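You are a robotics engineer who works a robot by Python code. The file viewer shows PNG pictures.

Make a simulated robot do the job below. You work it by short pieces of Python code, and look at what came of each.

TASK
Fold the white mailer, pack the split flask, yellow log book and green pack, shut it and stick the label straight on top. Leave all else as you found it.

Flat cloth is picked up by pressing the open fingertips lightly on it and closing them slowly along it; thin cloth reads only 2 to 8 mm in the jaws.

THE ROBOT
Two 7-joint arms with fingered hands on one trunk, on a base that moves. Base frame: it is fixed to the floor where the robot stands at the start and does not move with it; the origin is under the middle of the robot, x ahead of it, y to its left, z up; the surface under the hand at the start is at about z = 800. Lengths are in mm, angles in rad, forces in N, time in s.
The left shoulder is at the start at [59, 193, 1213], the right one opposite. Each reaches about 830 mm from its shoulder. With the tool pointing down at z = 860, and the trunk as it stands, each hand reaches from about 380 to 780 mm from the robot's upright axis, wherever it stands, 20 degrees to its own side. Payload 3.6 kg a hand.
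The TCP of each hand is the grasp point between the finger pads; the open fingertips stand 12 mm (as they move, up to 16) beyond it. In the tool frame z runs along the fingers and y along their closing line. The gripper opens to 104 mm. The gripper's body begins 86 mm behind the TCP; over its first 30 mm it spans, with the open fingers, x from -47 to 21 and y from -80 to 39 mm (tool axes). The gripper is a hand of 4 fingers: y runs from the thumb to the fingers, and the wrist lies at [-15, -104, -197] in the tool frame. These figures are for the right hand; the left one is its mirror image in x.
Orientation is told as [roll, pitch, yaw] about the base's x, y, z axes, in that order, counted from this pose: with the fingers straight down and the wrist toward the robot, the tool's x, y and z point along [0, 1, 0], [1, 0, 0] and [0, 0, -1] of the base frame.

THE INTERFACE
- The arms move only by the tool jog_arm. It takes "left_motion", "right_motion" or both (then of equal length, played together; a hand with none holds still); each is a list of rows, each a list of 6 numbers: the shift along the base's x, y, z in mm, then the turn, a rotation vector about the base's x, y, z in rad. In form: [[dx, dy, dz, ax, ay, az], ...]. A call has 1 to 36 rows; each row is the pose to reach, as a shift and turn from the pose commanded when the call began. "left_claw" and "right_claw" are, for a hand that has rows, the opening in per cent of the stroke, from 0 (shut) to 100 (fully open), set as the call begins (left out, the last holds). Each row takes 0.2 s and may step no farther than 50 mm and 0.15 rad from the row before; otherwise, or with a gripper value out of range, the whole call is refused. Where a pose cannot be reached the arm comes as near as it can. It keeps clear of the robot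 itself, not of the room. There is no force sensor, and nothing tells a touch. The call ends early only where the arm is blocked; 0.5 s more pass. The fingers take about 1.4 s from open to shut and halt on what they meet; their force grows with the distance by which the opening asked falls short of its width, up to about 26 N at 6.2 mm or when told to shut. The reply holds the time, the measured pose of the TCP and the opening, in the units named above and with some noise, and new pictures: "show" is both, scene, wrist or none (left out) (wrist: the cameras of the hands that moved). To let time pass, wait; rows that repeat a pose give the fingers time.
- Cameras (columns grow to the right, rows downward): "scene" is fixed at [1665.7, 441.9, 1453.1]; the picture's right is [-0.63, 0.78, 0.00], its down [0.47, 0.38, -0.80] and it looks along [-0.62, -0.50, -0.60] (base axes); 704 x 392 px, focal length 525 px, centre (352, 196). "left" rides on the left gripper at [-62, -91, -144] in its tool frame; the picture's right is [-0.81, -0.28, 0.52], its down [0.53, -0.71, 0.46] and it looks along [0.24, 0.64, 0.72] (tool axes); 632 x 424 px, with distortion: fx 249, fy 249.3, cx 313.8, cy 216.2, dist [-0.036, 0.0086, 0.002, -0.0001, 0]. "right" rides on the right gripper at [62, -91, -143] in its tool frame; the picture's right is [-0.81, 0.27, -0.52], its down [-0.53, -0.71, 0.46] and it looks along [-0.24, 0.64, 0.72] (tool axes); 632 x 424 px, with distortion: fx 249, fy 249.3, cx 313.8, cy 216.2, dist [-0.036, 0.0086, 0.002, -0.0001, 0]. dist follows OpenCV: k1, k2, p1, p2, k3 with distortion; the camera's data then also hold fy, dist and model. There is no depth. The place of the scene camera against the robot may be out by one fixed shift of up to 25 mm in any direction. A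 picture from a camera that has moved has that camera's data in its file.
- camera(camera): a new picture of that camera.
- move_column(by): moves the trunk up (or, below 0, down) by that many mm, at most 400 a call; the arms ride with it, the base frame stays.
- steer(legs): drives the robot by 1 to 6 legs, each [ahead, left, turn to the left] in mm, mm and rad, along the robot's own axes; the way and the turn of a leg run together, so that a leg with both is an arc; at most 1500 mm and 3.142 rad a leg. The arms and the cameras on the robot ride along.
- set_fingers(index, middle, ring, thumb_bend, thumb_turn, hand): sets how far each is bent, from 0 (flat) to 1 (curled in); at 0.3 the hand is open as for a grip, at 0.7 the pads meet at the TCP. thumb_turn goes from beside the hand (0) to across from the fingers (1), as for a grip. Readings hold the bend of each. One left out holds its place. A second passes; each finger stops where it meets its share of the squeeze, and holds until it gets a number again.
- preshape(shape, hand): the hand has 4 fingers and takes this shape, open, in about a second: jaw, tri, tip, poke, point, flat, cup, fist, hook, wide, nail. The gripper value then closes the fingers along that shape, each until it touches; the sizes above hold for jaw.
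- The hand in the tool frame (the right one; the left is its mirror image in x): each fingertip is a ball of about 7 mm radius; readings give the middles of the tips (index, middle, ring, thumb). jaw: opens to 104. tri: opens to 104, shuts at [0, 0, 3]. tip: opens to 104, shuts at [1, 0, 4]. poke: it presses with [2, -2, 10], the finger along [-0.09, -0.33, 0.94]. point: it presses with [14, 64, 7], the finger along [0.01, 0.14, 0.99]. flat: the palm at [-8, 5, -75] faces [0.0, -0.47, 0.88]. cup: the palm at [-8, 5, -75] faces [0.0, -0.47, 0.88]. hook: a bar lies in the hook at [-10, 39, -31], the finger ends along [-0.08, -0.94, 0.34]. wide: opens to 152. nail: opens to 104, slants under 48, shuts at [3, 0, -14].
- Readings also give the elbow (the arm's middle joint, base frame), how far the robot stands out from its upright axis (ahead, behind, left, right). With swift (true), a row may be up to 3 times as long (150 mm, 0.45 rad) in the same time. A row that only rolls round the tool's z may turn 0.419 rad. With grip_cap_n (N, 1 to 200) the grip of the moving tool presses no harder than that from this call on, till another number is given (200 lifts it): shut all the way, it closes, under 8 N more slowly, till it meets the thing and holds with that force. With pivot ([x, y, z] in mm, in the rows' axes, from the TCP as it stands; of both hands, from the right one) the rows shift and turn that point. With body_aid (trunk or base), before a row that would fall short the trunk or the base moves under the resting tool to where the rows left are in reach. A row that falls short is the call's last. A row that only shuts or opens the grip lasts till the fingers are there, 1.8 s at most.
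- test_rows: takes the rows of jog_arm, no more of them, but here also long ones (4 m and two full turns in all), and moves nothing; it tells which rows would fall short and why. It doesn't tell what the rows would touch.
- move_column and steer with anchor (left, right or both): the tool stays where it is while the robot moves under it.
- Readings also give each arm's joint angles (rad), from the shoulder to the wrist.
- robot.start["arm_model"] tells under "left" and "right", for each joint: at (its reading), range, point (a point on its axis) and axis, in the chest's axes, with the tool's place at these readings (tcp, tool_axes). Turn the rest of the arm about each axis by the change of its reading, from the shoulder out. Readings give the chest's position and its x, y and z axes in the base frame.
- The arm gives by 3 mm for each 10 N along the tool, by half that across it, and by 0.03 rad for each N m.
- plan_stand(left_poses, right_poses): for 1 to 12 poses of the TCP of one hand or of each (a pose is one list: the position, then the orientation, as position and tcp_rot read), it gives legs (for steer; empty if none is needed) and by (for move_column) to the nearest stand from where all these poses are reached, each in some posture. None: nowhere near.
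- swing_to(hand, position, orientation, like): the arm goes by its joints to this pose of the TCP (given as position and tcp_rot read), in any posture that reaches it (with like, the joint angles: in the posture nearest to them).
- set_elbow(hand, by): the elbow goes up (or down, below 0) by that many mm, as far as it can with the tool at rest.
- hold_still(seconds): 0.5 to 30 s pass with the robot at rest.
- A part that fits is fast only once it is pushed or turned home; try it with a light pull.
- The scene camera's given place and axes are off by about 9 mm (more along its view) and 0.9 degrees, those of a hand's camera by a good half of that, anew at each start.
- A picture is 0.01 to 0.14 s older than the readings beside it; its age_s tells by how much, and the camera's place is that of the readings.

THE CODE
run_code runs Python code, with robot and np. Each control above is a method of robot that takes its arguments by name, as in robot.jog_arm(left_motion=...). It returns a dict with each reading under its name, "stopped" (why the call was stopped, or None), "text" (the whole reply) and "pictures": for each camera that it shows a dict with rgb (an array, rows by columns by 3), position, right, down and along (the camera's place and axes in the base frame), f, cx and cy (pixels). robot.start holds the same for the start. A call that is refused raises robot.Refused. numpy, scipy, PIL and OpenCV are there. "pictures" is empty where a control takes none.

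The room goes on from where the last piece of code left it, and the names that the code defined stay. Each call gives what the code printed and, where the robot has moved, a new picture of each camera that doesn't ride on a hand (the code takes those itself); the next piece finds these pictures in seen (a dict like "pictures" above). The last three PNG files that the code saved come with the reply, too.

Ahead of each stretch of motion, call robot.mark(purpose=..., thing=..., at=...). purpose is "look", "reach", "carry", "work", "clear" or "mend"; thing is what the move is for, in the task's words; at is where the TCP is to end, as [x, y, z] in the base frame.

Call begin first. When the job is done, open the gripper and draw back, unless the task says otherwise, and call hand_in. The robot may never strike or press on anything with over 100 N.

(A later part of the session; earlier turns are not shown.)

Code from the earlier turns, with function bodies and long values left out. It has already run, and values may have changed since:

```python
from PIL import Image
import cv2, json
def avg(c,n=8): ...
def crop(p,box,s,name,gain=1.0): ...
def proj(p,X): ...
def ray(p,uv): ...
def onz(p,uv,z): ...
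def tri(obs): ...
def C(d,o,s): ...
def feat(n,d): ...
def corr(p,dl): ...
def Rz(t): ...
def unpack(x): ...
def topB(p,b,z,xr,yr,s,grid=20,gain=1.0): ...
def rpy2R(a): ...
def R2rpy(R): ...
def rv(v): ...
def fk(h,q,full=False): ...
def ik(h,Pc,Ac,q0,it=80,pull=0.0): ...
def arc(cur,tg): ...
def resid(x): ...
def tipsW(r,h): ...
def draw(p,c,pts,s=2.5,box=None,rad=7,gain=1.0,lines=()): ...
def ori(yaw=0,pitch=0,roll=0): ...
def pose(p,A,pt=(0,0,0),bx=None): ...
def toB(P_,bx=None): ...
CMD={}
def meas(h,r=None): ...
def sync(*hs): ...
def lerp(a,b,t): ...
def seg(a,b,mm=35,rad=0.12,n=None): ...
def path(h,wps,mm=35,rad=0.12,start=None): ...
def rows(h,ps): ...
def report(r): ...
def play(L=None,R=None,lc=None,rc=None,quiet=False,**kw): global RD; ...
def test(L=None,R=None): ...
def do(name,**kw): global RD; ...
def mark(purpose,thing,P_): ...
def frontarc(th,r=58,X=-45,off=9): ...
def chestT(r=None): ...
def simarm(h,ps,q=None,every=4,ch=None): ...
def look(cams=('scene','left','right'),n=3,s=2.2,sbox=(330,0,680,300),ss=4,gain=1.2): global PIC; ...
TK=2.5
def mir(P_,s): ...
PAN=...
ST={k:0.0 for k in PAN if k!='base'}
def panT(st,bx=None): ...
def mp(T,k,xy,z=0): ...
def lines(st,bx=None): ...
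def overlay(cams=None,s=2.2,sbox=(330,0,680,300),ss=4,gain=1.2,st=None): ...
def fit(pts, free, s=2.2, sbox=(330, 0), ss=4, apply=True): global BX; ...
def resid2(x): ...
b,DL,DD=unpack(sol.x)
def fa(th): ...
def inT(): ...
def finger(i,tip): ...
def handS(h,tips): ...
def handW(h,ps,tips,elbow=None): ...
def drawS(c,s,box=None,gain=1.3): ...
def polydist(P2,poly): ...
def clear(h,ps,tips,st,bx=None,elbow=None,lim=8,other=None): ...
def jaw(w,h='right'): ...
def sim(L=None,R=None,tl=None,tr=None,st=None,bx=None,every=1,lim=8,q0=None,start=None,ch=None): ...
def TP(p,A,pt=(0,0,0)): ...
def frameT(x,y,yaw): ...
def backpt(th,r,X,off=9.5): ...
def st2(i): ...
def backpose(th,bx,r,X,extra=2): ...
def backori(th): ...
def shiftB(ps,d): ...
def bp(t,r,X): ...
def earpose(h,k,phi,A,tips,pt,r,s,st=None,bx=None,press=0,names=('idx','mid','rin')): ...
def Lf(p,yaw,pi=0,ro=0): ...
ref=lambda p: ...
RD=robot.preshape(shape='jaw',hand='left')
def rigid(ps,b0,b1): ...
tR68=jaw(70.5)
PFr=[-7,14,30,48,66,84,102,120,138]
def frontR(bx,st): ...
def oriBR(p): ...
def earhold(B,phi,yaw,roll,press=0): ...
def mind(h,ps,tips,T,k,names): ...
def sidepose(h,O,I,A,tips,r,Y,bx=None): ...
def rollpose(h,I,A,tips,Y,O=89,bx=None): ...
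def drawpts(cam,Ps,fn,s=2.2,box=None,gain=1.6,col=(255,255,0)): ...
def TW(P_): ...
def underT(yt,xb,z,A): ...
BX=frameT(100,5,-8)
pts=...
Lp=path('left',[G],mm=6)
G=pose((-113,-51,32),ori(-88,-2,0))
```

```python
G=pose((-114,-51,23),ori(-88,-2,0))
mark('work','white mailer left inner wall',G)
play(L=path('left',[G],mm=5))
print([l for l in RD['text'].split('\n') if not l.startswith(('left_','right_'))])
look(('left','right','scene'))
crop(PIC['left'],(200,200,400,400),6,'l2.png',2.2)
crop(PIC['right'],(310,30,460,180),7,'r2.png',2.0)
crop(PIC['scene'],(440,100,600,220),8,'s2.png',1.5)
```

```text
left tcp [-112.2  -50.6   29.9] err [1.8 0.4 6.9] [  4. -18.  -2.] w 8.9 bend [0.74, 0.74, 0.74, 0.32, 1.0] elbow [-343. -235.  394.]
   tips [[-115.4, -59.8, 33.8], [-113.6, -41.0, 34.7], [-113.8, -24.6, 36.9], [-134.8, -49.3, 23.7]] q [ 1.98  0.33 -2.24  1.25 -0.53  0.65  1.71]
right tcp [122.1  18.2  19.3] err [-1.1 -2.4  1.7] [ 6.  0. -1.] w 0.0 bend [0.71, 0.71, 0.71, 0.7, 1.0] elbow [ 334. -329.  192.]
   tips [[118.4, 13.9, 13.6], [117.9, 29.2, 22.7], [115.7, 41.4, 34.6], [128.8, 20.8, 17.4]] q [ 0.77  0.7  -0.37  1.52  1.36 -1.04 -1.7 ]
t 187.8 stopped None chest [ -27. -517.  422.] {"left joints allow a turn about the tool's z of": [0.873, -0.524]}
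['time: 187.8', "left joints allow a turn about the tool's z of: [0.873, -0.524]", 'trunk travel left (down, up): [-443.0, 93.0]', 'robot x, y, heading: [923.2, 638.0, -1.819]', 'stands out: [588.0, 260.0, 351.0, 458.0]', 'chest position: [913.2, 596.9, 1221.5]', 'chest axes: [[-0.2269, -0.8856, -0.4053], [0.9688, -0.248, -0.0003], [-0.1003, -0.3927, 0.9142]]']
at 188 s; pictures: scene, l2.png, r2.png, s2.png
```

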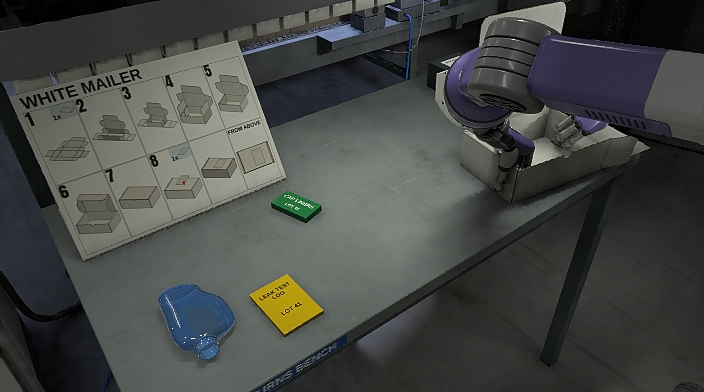

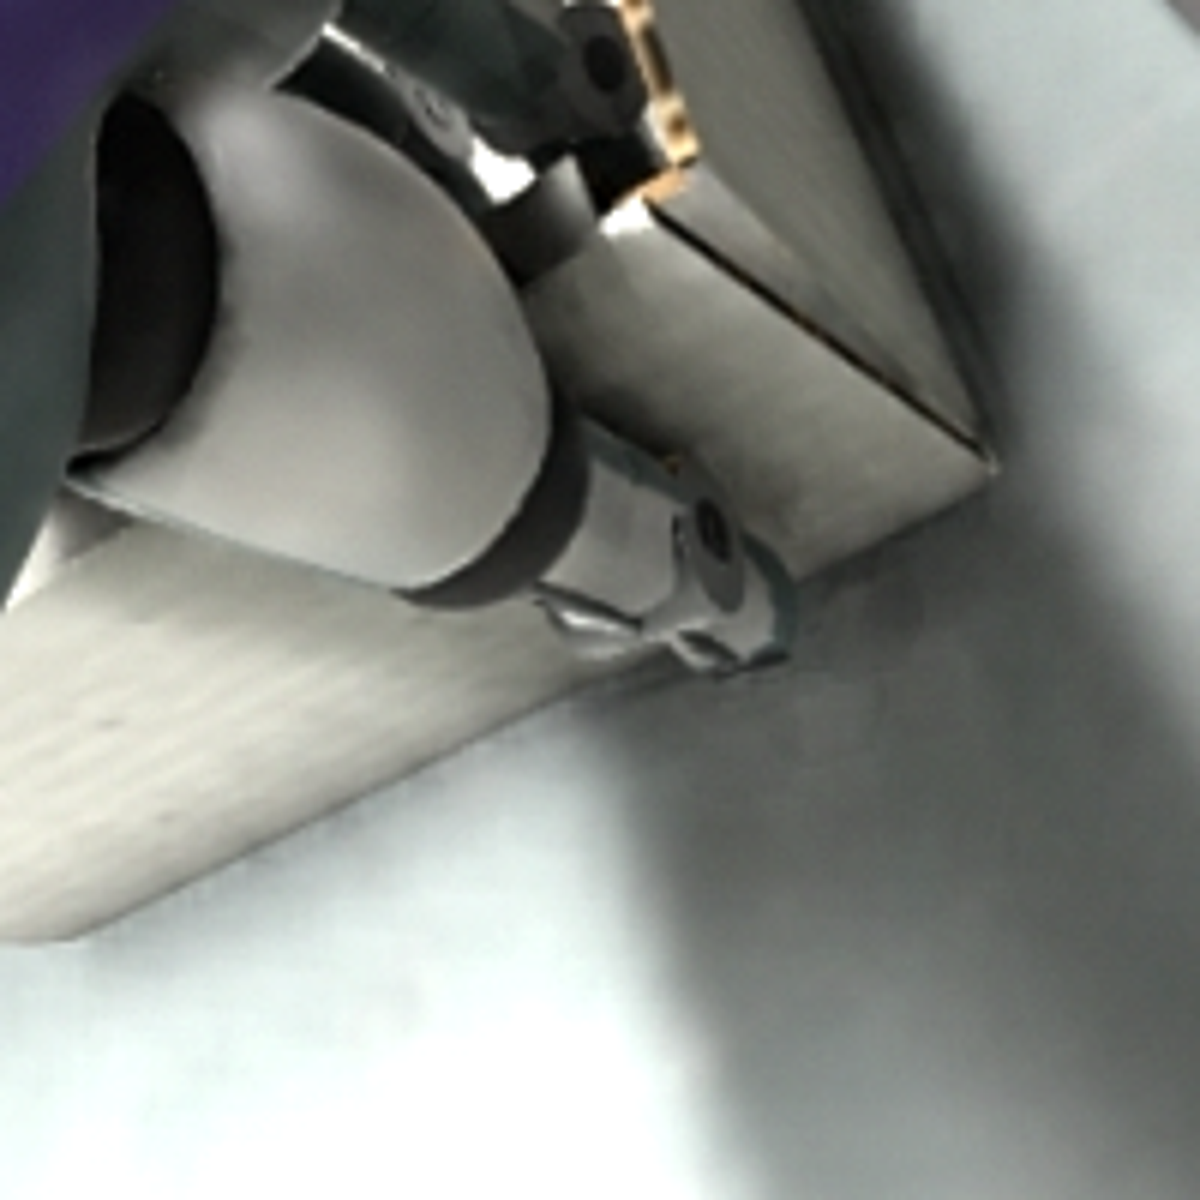

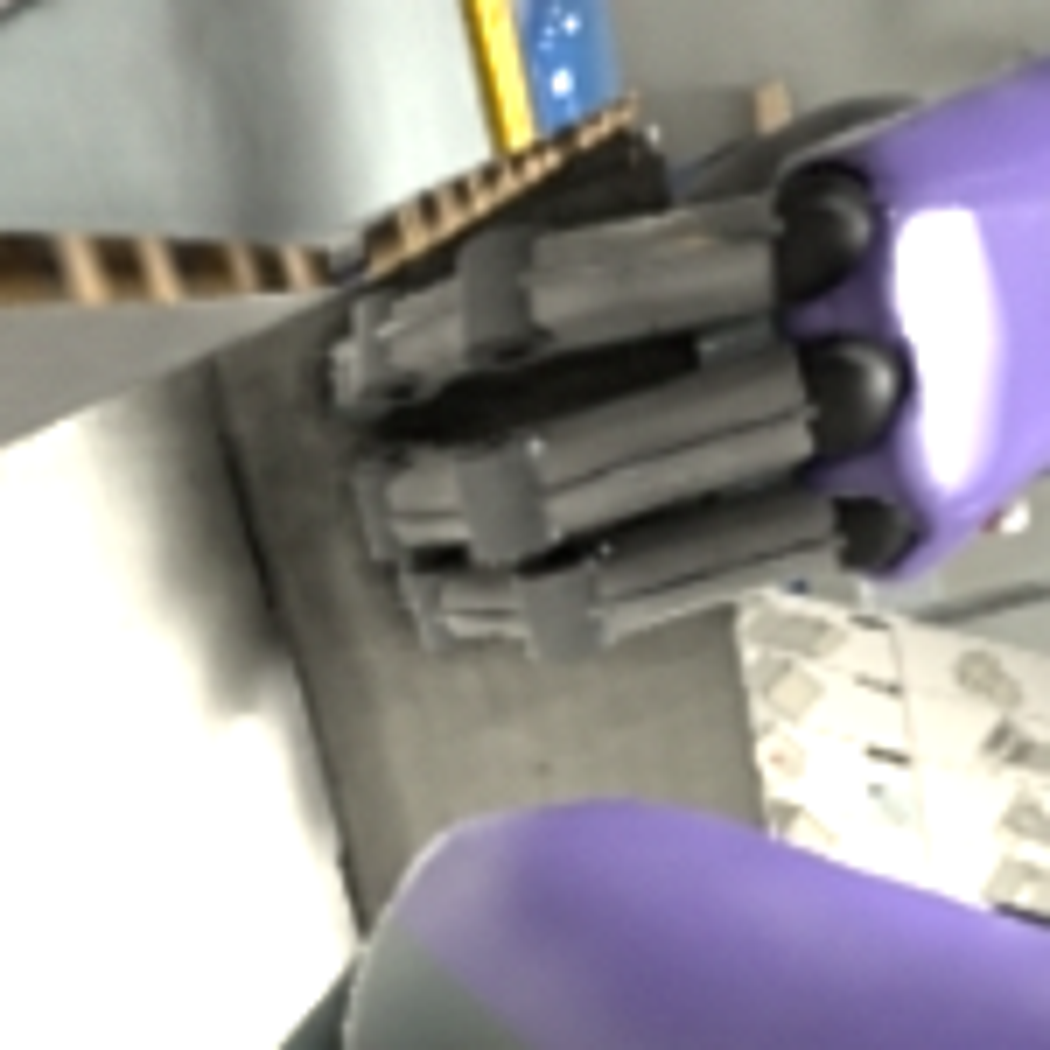

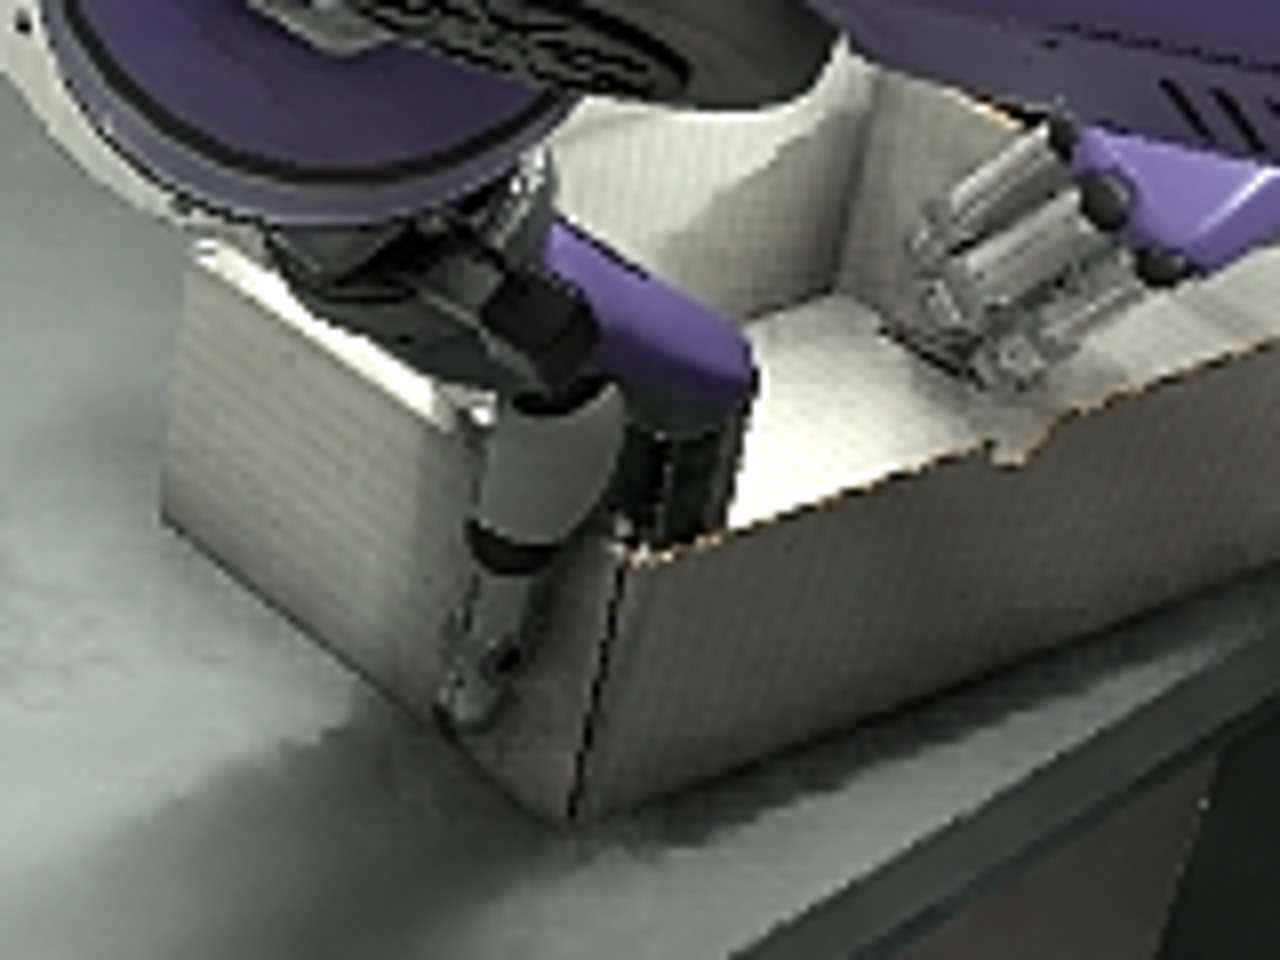

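```python
def panT(st,bx=None):
    bx=BX if bx is None else bx
    R=Rz(bx[3])@rv(np.radians([st.get('tx',0),st.get('ty',0),0])); T={'base':(R,bx[:3]+[0,0,TK+st.get('dz',0)])}
    for k,(par,o,ax,_) in PAN.items():
        if par is None: continue
        Rp,tp=T[par]; ang=st[k]
        if k[0]=='G': ang=st['I'+k[1]]/2+st['G'+k[1]]
        if k[0]=='I': ang=st['I'+k[1]]/2-st['G'+k[1]]
        Ri=rv(np.radians(ang)*np.array([ax[0],ax[1],0.])); o=np.array([o[0],o[1],-TK/2])
        T[k]=(Rp@Ri,tp+Rp@(o-Ri@o))
    return T
ST.update(Il=180,Ol=90)
look(('left','right','scene'),n=5)
cl=lambda u,v:((200+u/6)*2.2,(200+v/6)*2.2)
cs=lambda u,v:((440+u/8-330)*4,(100+v/8)*4)
pts=[('left','Ol',(-126.3,-83),cl(995,465)),('left','Ol',(-210,-83),cl(652,200)),('left','Ol',(-126.3,83),cl(70,935)),('left','F',(-123.2,-164.8),cl(685,160)),
('scene','Ol',(-126.3,-83),cs(568,828)),('scene','Ol',(-126.3,83),cs(163,520)),('scene','Ol',(-210,83),cs(195,250)),('scene','F',(-123.2,-164.8),cs(640,565)),('scene','B',(123.2,82),cs(838,295))]
st,bx=fit(pts,['x','y','yaw','Ol','F'],apply=True); inT(); report(RD)
for G_,fn in ((0,'a.png'),(-22,'b.png')):
    T=panT({**ST,'Gl':G_}); P_=[mp(T,'Gl',(x,y),-TK) for x in (-210,-215.8) for y in np.linspace(-79.6,79.6,30)]+[mp(T,'Ol',(x,-83),-TK) for x in np.linspace(-126.3,-210,8)]
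    print(G_,toB(np.array(P_)).round(1)[[0,30]],toB(mp(T,'Il',(-300.5,-40))).round(1))
    drawpts('left',P_,fn,s=7,box=(180,190,380,340),gain=2.0)
overlay(['left'])
```

```text
{'x': -0.0, 'y': 3.7, 'yaw': -0.4, 'Ol': 89.8, 'F': 85.8} res [1.9 0.4 1.1 0.7 0.9 1.9 0.9 1.4 1.3]
box in table frame [96.4 11.8  0. ] -9.1
left tcp [-111.8  -55.1   29.9] err [1.8 0.4 6.9] [  4. -18.  -2.] w 8.9 bend [0.74, 0.74, 0.74, 0.32, 1.0] elbow [-341. -241.  394.]
   tips [[-114.9, -64.3, 33.8], [-113.2, -45.5, 34.7], [-113.5, -29.1, 36.9], [-134.4, -53.9, 23.7]] q [ 1.98  0.33 -2.24  1.25 -0.53  0.65  1.71]
right tcp [122.   15.3  19.3] err [-1.1 -2.4  1.7] [ 6.  0. -1.] w 0.0 bend [0.71, 0.71, 0.71, 0.7, 1.0] elbow [ 337. -331.  192.]
   tips [[118.3, 11.0, 13.6], [117.7, 26.3, 22.7], [115.5, 38.5, 34.6], [128.7, 17.9, 17.4]] q [ 0.77  0.7  -0.37  1.52  1.36 -1.04 -1.7 ]
t 187.8 stopped None chest [ -23. -520.  422.] {"left joints allow a turn about the tool's z of": [0.873, -0.524]}
0 [[-126.5  -79.6   86.2]
 [-120.7  -79.6   86.2]] [-121.7  -40.     0.3]
-22 [[-127.   -79.6   86.1]
 [-121.6  -79.6   88.3]] [-122.2  -40.     2.4]
at 188 s; pictures: a.png, b.png, left.png
```

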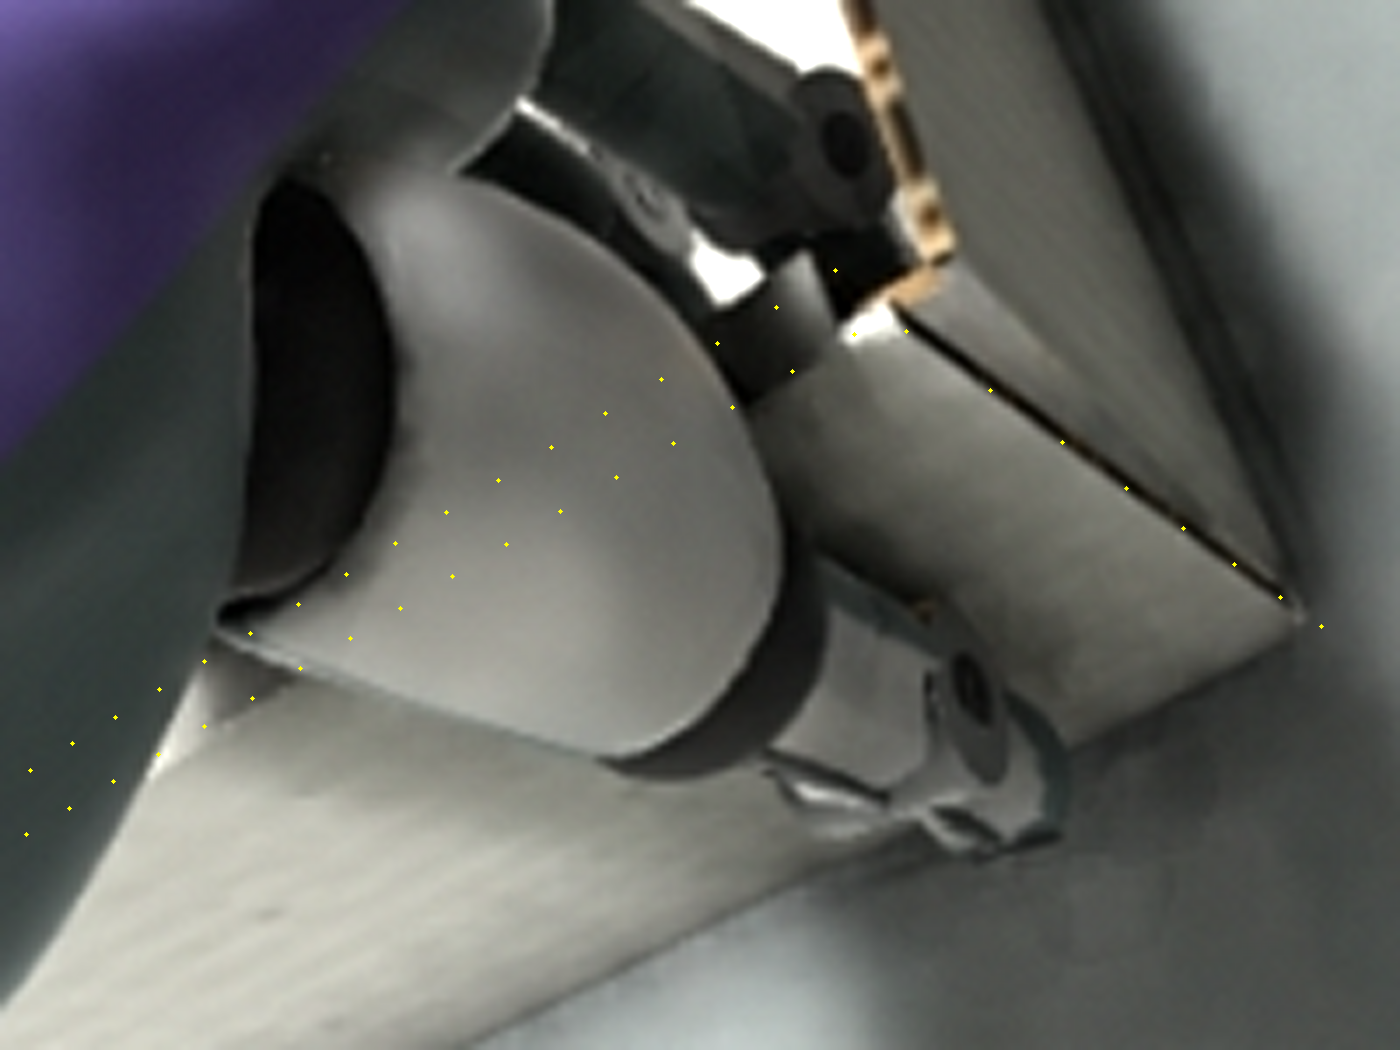

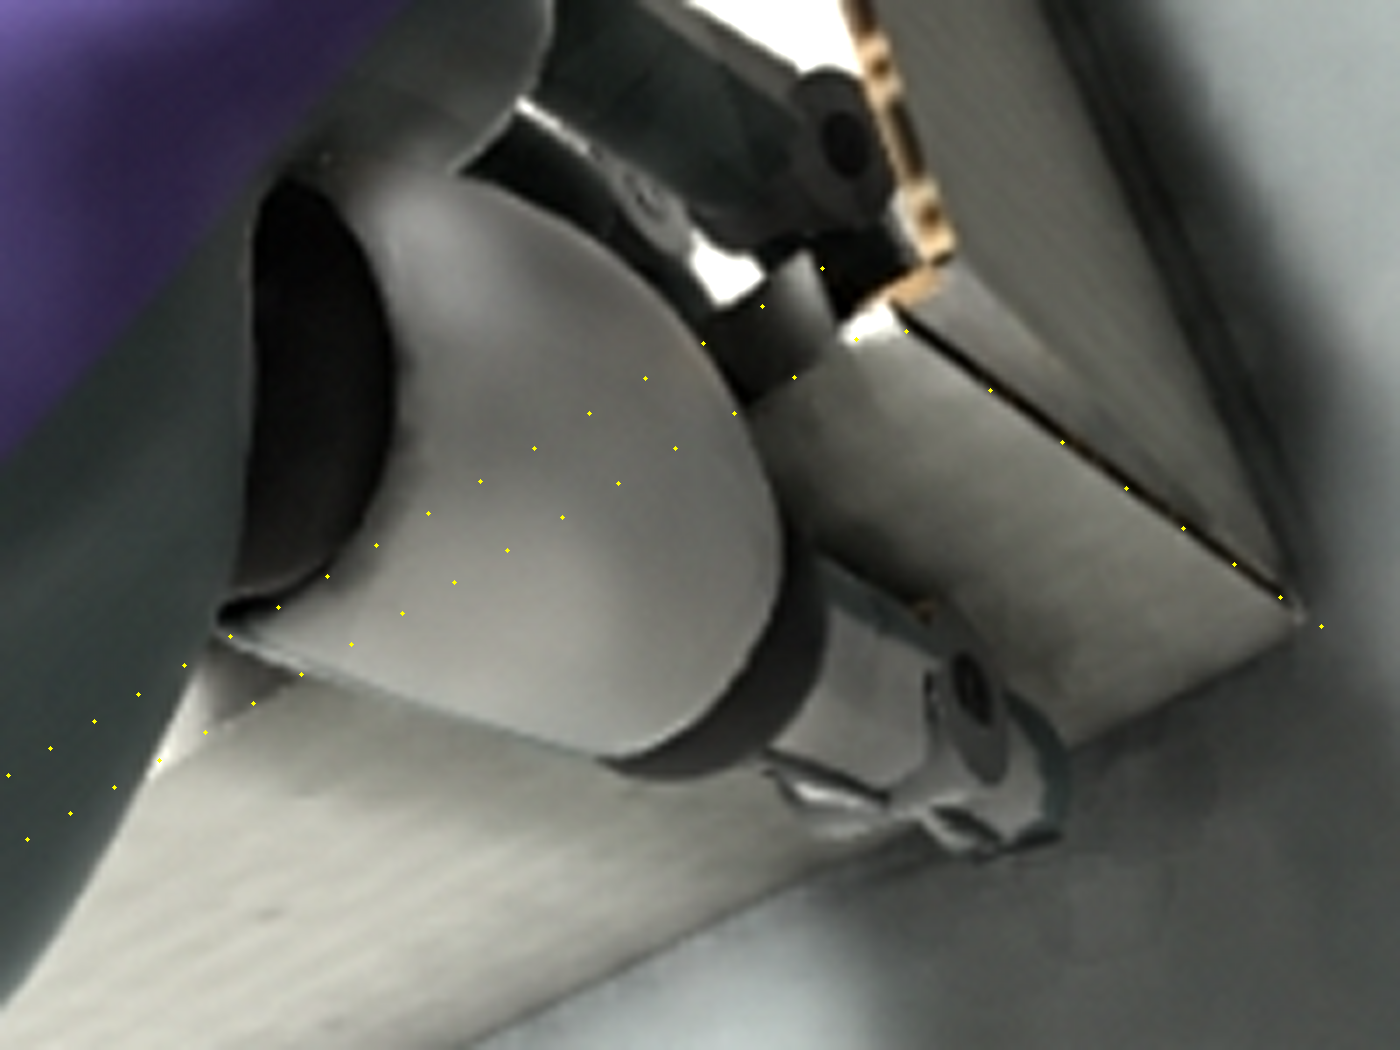

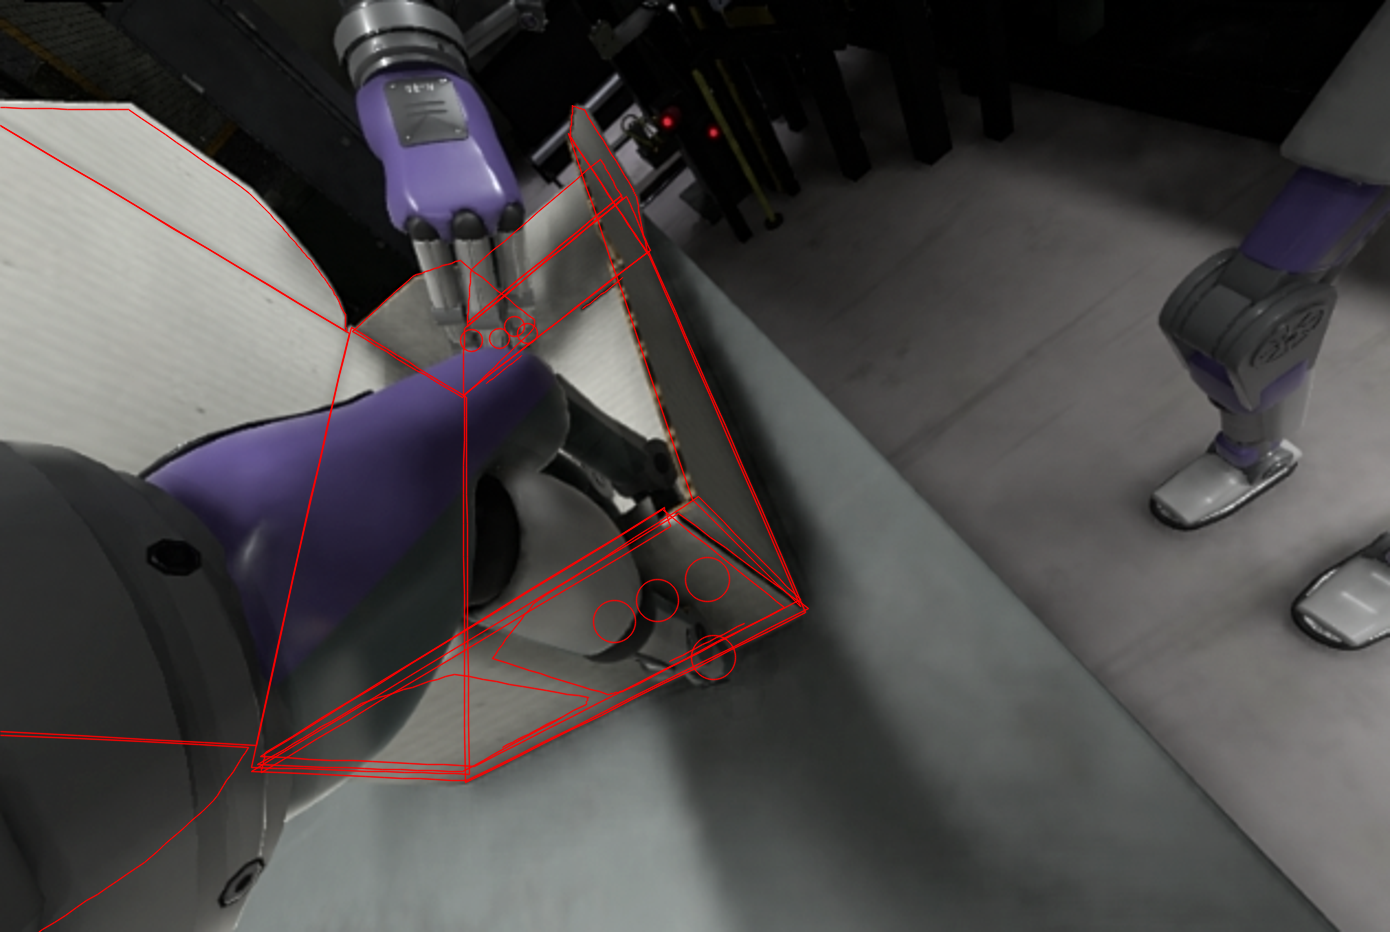

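```python
def strip():
    look(('left','right','scene'),n=4)
    crop(PIC['left'],(240,190,360,290),10,'l2.png',2.4)
    crop(PIC['right'],(310,30,460,180),7,'r2.png',2.0)
    crop(PIC['scene'],(440,100,600,220),8,'s2.png',1.5)
P0=PIC
G=(CMD['left'][0]+[0,0,-7],CMD['left'][1])
mark('work','white mailer left inner wall',G)
play(L=path('left',[G],mm=4))
print([l for l in RD['text'].split('\n') if not l.startswith(('left_','right_','chest','trunk','robot','stands'))])
strip()
```

```text
left tcp [-110.3  -55.7   26.5] err [ 3.2 -0.2 10.5] [  7. -23.  -2.] w 9.3 bend [0.75, 0.75, 0.74, 0.32, 1.0] elbow [-342. -244.  391.]
   tips [[-113.5, -63.3, 29.9], [-112.8, -45.7, 31.8], [-113.0, -29.4, 33.3], [-133.3, -54.5, 20.3]] q [ 1.97  0.33 -2.23  1.24 -0.53  0.65  1.7 ]
right tcp [121.9  15.1  19.1] err [-1.2 -2.7  1.5] [ 5. -2.  2.] w 0.0 bend [0.71, 0.71, 0.71, 0.7, 1.0] elbow [ 337. -329.  194.]
   tips [[118.2, 10.8, 13.4], [116.6, 27.6, 22.8], [115.3, 38.2, 34.3], [128.6, 17.7, 17.3]] q [ 0.77  0.69 -0.37  1.52  1.36 -1.04 -1.7 ]
t 188.8 stopped None chest [ -23. -520.  422.] {"left joints allow a turn about the tool's z of": [0.873, -0.524]}
['time: 188.8', "left joints allow a turn about the tool's z of: [0.873, -0.524]"]
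at 189 s; pictures: scene, l2.png, r2.png, s2.png
```

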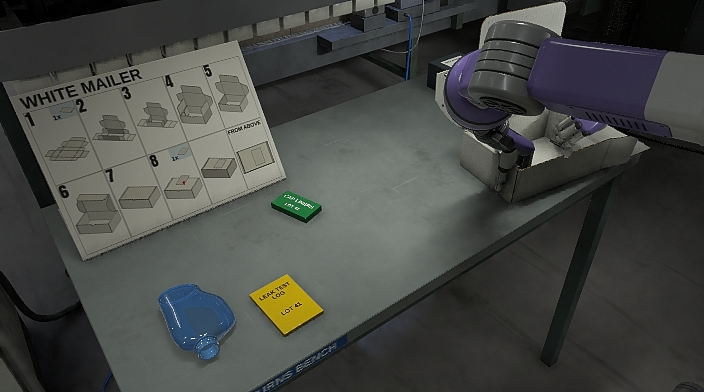

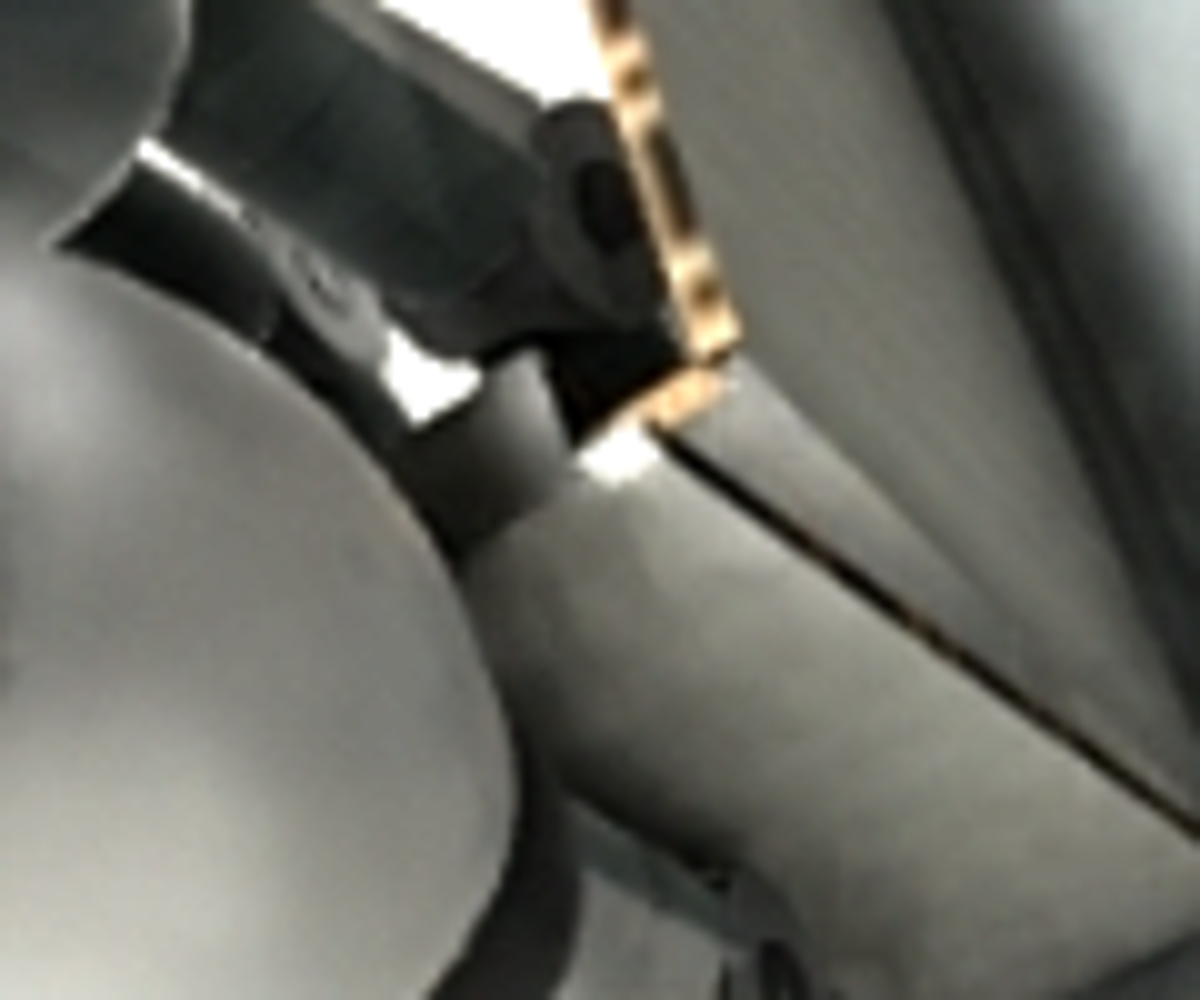

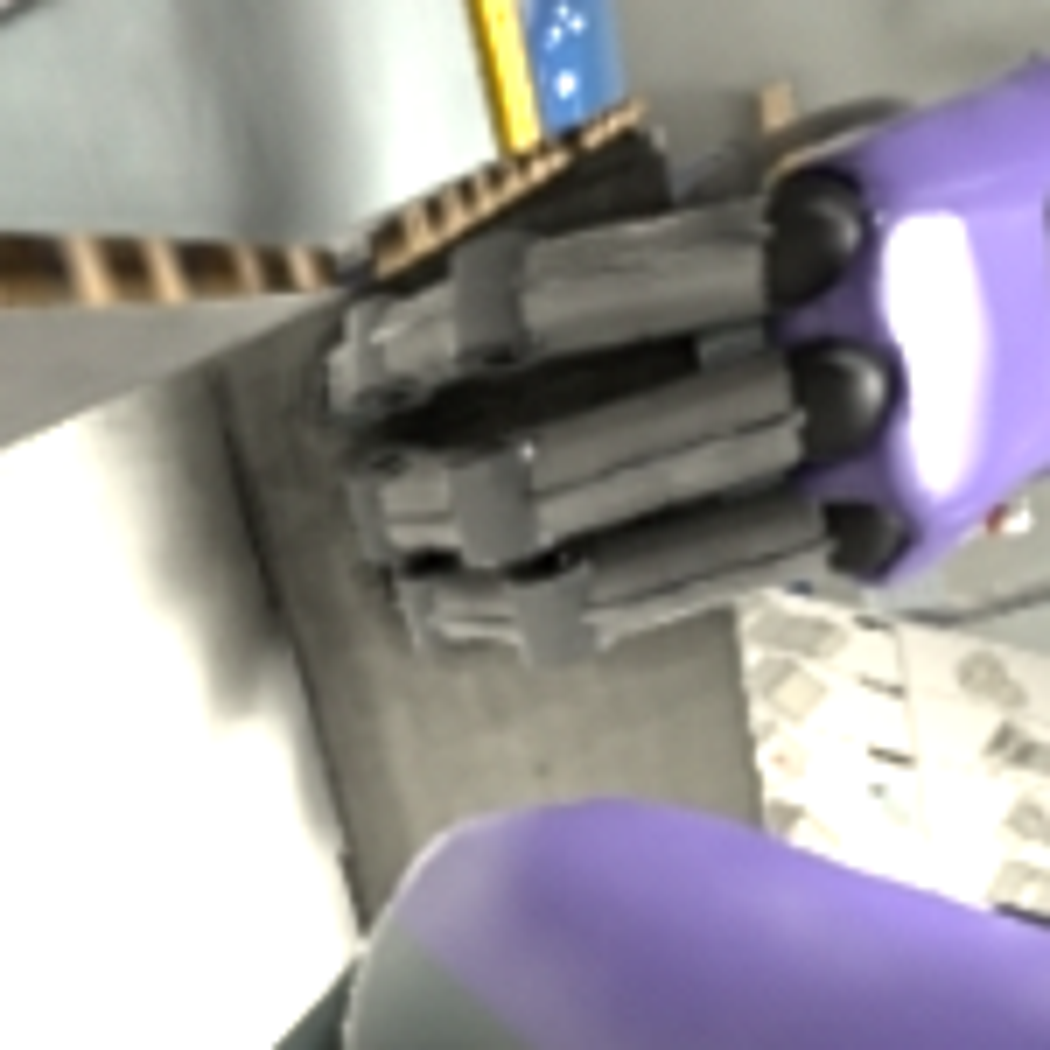

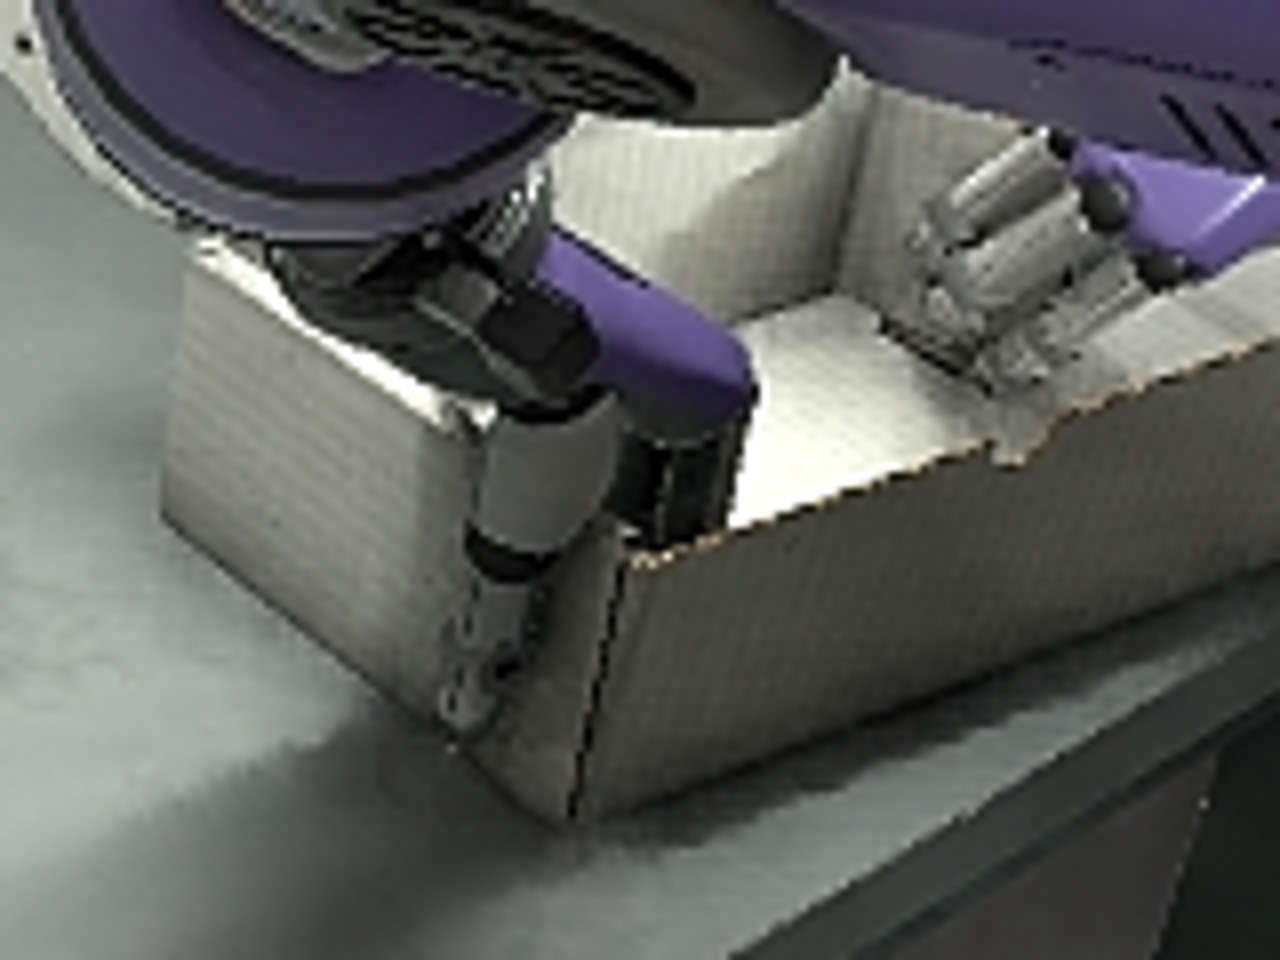

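```python
def rect(cam,O,U,V,nu,nv,res,fn=None,gain=2.0,pic=None,bx=None):
    bx=BX if bx is None else bx
    p=corr(pic or PIC[cam],DL[cam]); u,v=np.meshgrid(np.arange(nu*res)/res,np.arange(nv*res)/res)
    Pb=np.array(O,float)+u[...,None]*np.array(U,float)+v[...,None]*np.array(V,float)
    Pw=Pb.reshape(-1,3)@Rz(bx[3]).T+bx[:3]; uv=proj(p,Pw).reshape(u.shape+(2,)).astype(np.float32)
    im=cv2.remap((pic or PIC[cam])['rgb'].astype(np.float32),uv[...,0]-0.5,uv[...,1]-0.5,cv2.INTER_CUBIC)
    if fn: Image.fromarray((im*gain).clip(0,255).astype(np.uint8)).save(fn)
    return im
PIC['right']=avg('right',16)
im=rect('right',(-119,-85,100),(0,1,0),(0,0,-1),170,115,8,'a.png',gain=1.5)
g=im.mean(2)
for y0,y1 in ((-72,-64),(-55,-32),(-20,0),(0,20),(30,42)):
    pr=g[:,(y0+85)*8:(y1+85)*8].mean(1); z=100-np.arange(len(pr))/8
    s=(z<12)&(z>-8); print(y0,y1,'min at',z[s][pr[s].argmin()],pr[s][::8].round(0))
```

```text
-72 -64 min at 3.875 [36. 37. 37. 38. 39. 36. 32. 28. 27. 28. 33. 36. 39. 41. 43. 45. 47. 51. 55. 59.]
-55 -32 min at 3.125 [35. 34. 33. 33. 32. 30. 26. 22. 18. 16. 23. 30. 33. 36. 38. 41. 44. 48. 52. 55.]
-20 0 min at 5.75 [47. 46. 45. 45. 43. 38. 34. 40. 54. 64. 68. 73. 78. 84. 88. 92. 94. 95. 97. 98.]
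0 20 min at 5.875 [ 56.  54.  53.  53.  51.  46.  42.  46.  59.  70.  76.  80.  87.  96. 108. 119. 128. 136. 143. 148.]
30 42 min at 4.25 [ 71.  68.  67.  64.  61.  56.  49.  41.  40.  58.  89. 108. 115. 120. 127. 135. 142. 150. 156. 161.]
at 189 s; pictures: a.png
```

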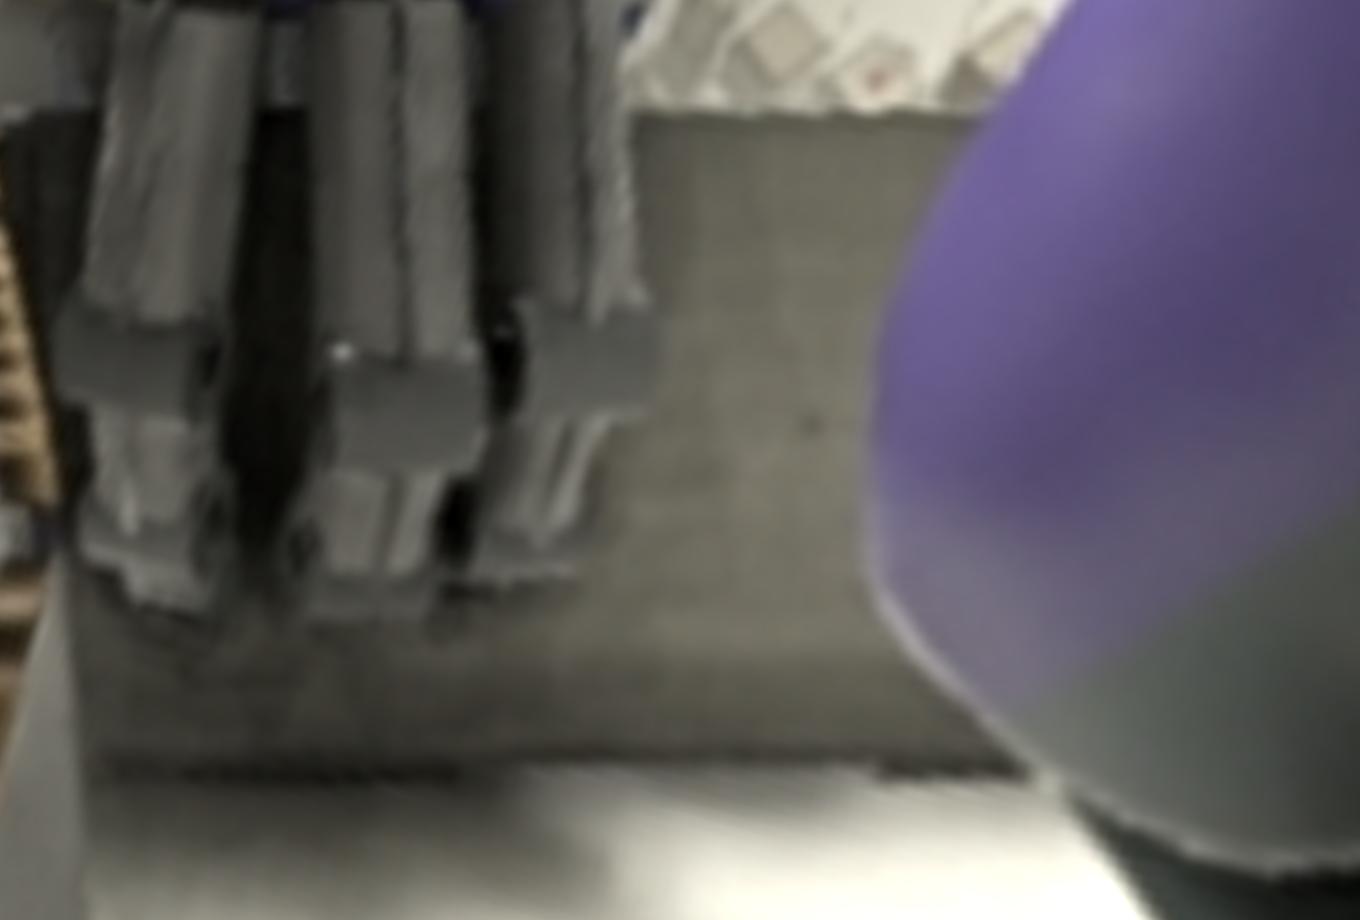

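```python
ST.update(Il=180,Ol=90,Gl=0,EBl=90,EFl=90)
t62R=jaw(62,'right')
KSR=[(0,0,50,80,60,-62),(12,1,55,76,60,-61),(25,2,62,70,60,-59),(38,3,70,65,59,-57),(50,4,75,61,59,-55),(63,6,77,60,57,-52),(76,10,80,58,56,-50),(88,15,83,58,56,-49),(90,29,86,56,55,-49)]
def raiseR(bx): return [sidepose('right',O,I,ori(y,p,0),t62R,r,Y,bx) for O,I,y,p,r,Y in KSR]
qR=np.array(RD['right_joint angles']); qL=np.array(RD['left_joint angles'])
qLh=np.array([0.58,0.48,-0.52,2.15,0.12,-1.38,0.61])
for cand in ((60,-5,-15),(0,-12,-15),(-60,-12,-15)):
    bx=frameT(*cand); print('=====',cand)
    H=pose((15,-82,42),ori(-8,5,0),bx=bx)
    q=sim(L=[H],tl=jaw(2,'left'),bx=bx,q0={'left':qLh,'right':qR},lim=6); print(q['left'].round(2))
    E=frontR(bx,{**ST,'F':86})
    q=sim(R=E,tr=tR68,bx=bx,st=lambda i:{**ST,'EFr':PFr[i]},q0={'left':q['left'],'right':qLh},start={'left':H,'right':E[0]},tl=jaw(2,'left'),every=2,lim=4)
    U=raiseR(bx)
    q=sim(R=U,tr=t62R,bx=bx,st=lambda i:{**ST,'EFr':90,'EBr':90,'Or':KSR[i][0],'Ir':KSR[i][1]},q0=q,start={'left':H,'right':U[0]},tl=jaw(2,'left'),every=1,lim=8)
```

```text
===== (60, -5, -15)
0  L q4=1.9 q6=-1.4 {F: th5:-3o}
[ 0.77  0.15 -0.84  1.93  0.02 -1.39  0.52]
0  R q4=2.3 q6=-0.6 {EFr: mid4:1o}
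2  R q4=2.2 q6=-0.6 {EFr: idx6:0o}
4  R q4=2.2 q6=-0.7 {EFr: idx6:-0o}
6  R q4=2.3 q6=-1.1 {EFr: idx6:-1o, other: cam-cam:6}
8  R q4=2.3 q6=-1.6 {EFr: idx6:-8o, other: cam-cam:-15}
0  R IK21 q4=0.1 q6=1.9 {Ir: mid3:-0o}
1  R IK6 q4=0.1 q6=2.0 {Ir: mid3:0o}
2  R IK34 q4=0.1 q6=2.0 {Ir: mid3:0o}
3  R IK57 q4=0.1 q6=2.0 {Ir: mid4:-0o}
4  R IK74 q4=0.1 q6=2.0 {Ir: mid4:0o}
5  R IK87 q4=0.1 q6=2.0 {Ir: idx6:-0o}
6  R IK95 q4=0.1 q6=2.0 {Ir: idx6:0o}
7  R IK95 q4=0.1 q6=2.0 {Ir: idx6:-0o}
8  R IK91 q4=0.1 q6=2.0 {Ir: idx6:-0o}
===== (0, -12, -15)
0  L q4=2.1 q6=-1.4 {F: th5:-3o}
[ 0.7   0.31 -0.76  2.06  0.12 -1.37  0.48]
0  R q4=2.3 q6=-0.8 {EFr: mid4:1o}
2  R q4=2.3 q6=-0.8 {EFr: idx6:0o}
4  R q4=2.2 q6=-0.9 {EFr: idx6:0o}
6  R q4=2.3 q6=-1.2 {EFr: idx6:-1o, other: cam-cam:6}
8  R q4=2.3 q6=-1.7 {EFr: idx6:-8o, other: cam-cam:-15}
0  R q4=0.4 q6=1.8 {Ir: mid3:-0o}
1  R q4=0.9 q6=1.6 {Ir: mid3:0o}
2  R q4=1.2 q6=1.4 {Ir: mid3:0o}
3  R q4=1.4 q6=1.4 {Ir: mid4:-0o}
4  R q4=1.5 q6=1.3 {Ir: mid4:0o}
5  R q4=1.6 q6=1.2 {Ir: idx6:-0o}
6  R q4=1.7 q6=1.2 {Ir: idx6:0o}
7  R q4=1.7 q6=1.1 {Ir: idx6:-0o}
8  R q4=1.7 q6=1.1 {Ir: idx6:-0o}
===== (-60, -12, -15)
0  L q4=2.1 q6=-1.3 {F: th5:-3o}
[ 0.65  0.47 -0.65  2.13  0.25 -1.31  0.44]
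0  R q4=2.2 q6=-0.9 {EFr: mid4:1o}
2  R q4=2.2 q6=-0.9 {EFr: idx6:0o}
4  R q4=2.2 q6=-1.0 {EFr: idx6:0o}
6  R q4=2.2 q6=-1.3 {EFr: idx6:-1o, other: cam-cam:6}
8  R q4=2.2 q6=-1.7 {EFr: idx6:-8o, other: cam-cam:-15}
0  R q4=0.7 q6=1.7 {Ir: mid3:-0o}
1  R q4=1.1 q6=1.5 {Ir: mid3:0o}
2  R q4=1.4 q6=1.3 {Ir: mid3:0o}
3  R q4=1.6 q6=1.2 {Ir: mid4:-0o}
4  R q4=1.7 q6=1.2 {Ir: mid4:0o}
5  R q4=1.8 q6=1.1 {Ir: idx6:-0o}
6  R q4=1.8 q6=1.0 {Ir: idx6:0o}
7  R q4=1.8 q6=1.0 {Ir: idx6:-0o}
8  R q4=1.8 q6=1.0 {Ir: idx6:-0o}
at 189 s; pictures: none, as the robot has not moved
```

```python
B1=frameT(-90,-12,-15); B0=BX.copy()
Ls=(CMD['left'][0]+[0,0,11],CMD['left'][1]); Rs=CMD['right']
n=9
ss=[(1-np.cos(np.pi*(i+1)/n))/2 for i in range(n)]
Lp=[Ls]+[rigid(Ls,B0,B0+(B1-B0)*s) for s in ss]; Rp=[Rs]+[rigid(Rs,B0,B0+(B1-B0)*s) for s in ss]
test(Lp,Rp)
q=sim(Lp,Rp,bx=lambda i:B0+(B1-B0)*([0]+ss)[i],every=3,lim=-1); print(q)
```

```text
test: every row is in reach
left fingertips at the last pose, as now bent (base frame): [[1005.0, 105.0, 831.0], [996.0, 90.0, 832.0], [988.0, 76.0, 834.0], [1019.0, 87.0, 820.0]]
right fingertips at the last pose, as now bent (base frame): [[763.0, 153.0, 811.0], [756.0, 138.0, 821.0], [752.0, 129.0, 832.0], [750.0, 153.0, 816.0]]
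0  L q4=1.2 q6=0.7 {EFl: idx6:-2i, Il: idx6:-4o} R q4=1.5 q6=-1.0 {EBr: th6:-8o}
3  L q4=1.3 q6=0.7 {EFl: idx6:-2i, Il: idx6:-4o} R q4=1.6 q6=-1.0 {EBr: th6:-8o}
6  L q4=1.3 q6=0.9 {EFl: idx6:-2i, Il: idx6:-4o} R q4=1.8 q6=-1.0 {EBr: th6:-8o}
9  L q4=1.2 q6=0.9 {EFl: idx6:-2i, Il: idx6:-4o} R q4=1.8 q6=-1.0 {EBr: th6:-8o}
{'left': array([ 1.97,  0.7 , -2.23,  1.22, -0.56,  0.94,  1.34]), 'right': array([ 0.74,  0.4 , -0.58,  1.8 ,  0.71, -1.01, -1.08])}
at 189 s; pictures: scene
```

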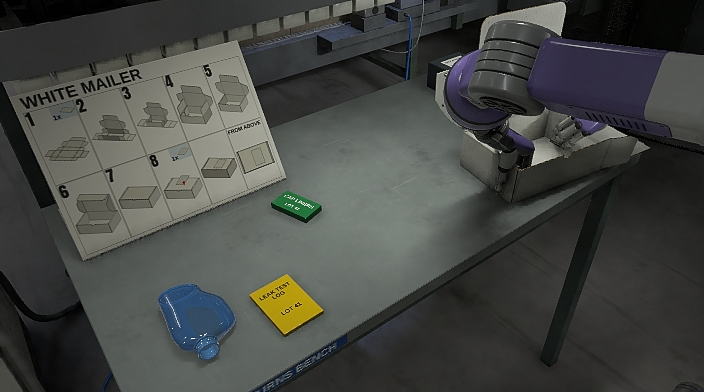

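```python
mark('carry','white mailer',Lp[-1])
play(Lp,Rp,quiet=True); BX=B1.copy(); report(RD)
look(sbox=(260,0,610,320)); overlay(['scene','left','right'],sbox=(260,0,610,320))
```

```text
left tcp [-111.1  -57.2   27.5] err [ 2.5 -1.7  0.5] [  8. -22.  -4.] w 9.4 bend [0.74, 0.75, 0.74, 0.32, 1.0] elbow [-230. -290.  382.]
   tips [[-113.3, -66.5, 30.1], [-113.5, -47.2, 32.8], [-112.9, -31.7, 35.9], [-134.1, -55.9, 21.3]] q [ 1.93  0.73 -2.15  1.23 -0.62  0.96  1.35]
right tcp [124.3  14.8  18.3] err [ 1.2 -3.   0.7] [ 2. -2.  9.] w 0.0 bend [0.71, 0.71, 0.71, 0.7, 1.0] elbow [ 464. -246.  141.]
   tips [[120.4, 10.0, 11.8], [117.7, 23.2, 20.3], [117.9, 37.1, 33.1], [131.0, 17.4, 16.4]] q [ 0.73  0.4  -0.58  1.81  0.71 -1.02 -1.08]
t 191.2 stopped None chest [ 204. -449.  423.] {"left joints allow a turn about the tool's z of": [5.061, -0.698], "right joints allow a turn about the tool's z of": [0.873, -3.84]}
at 191 s; pictures: scene, scene.png, left.png, right.png
```

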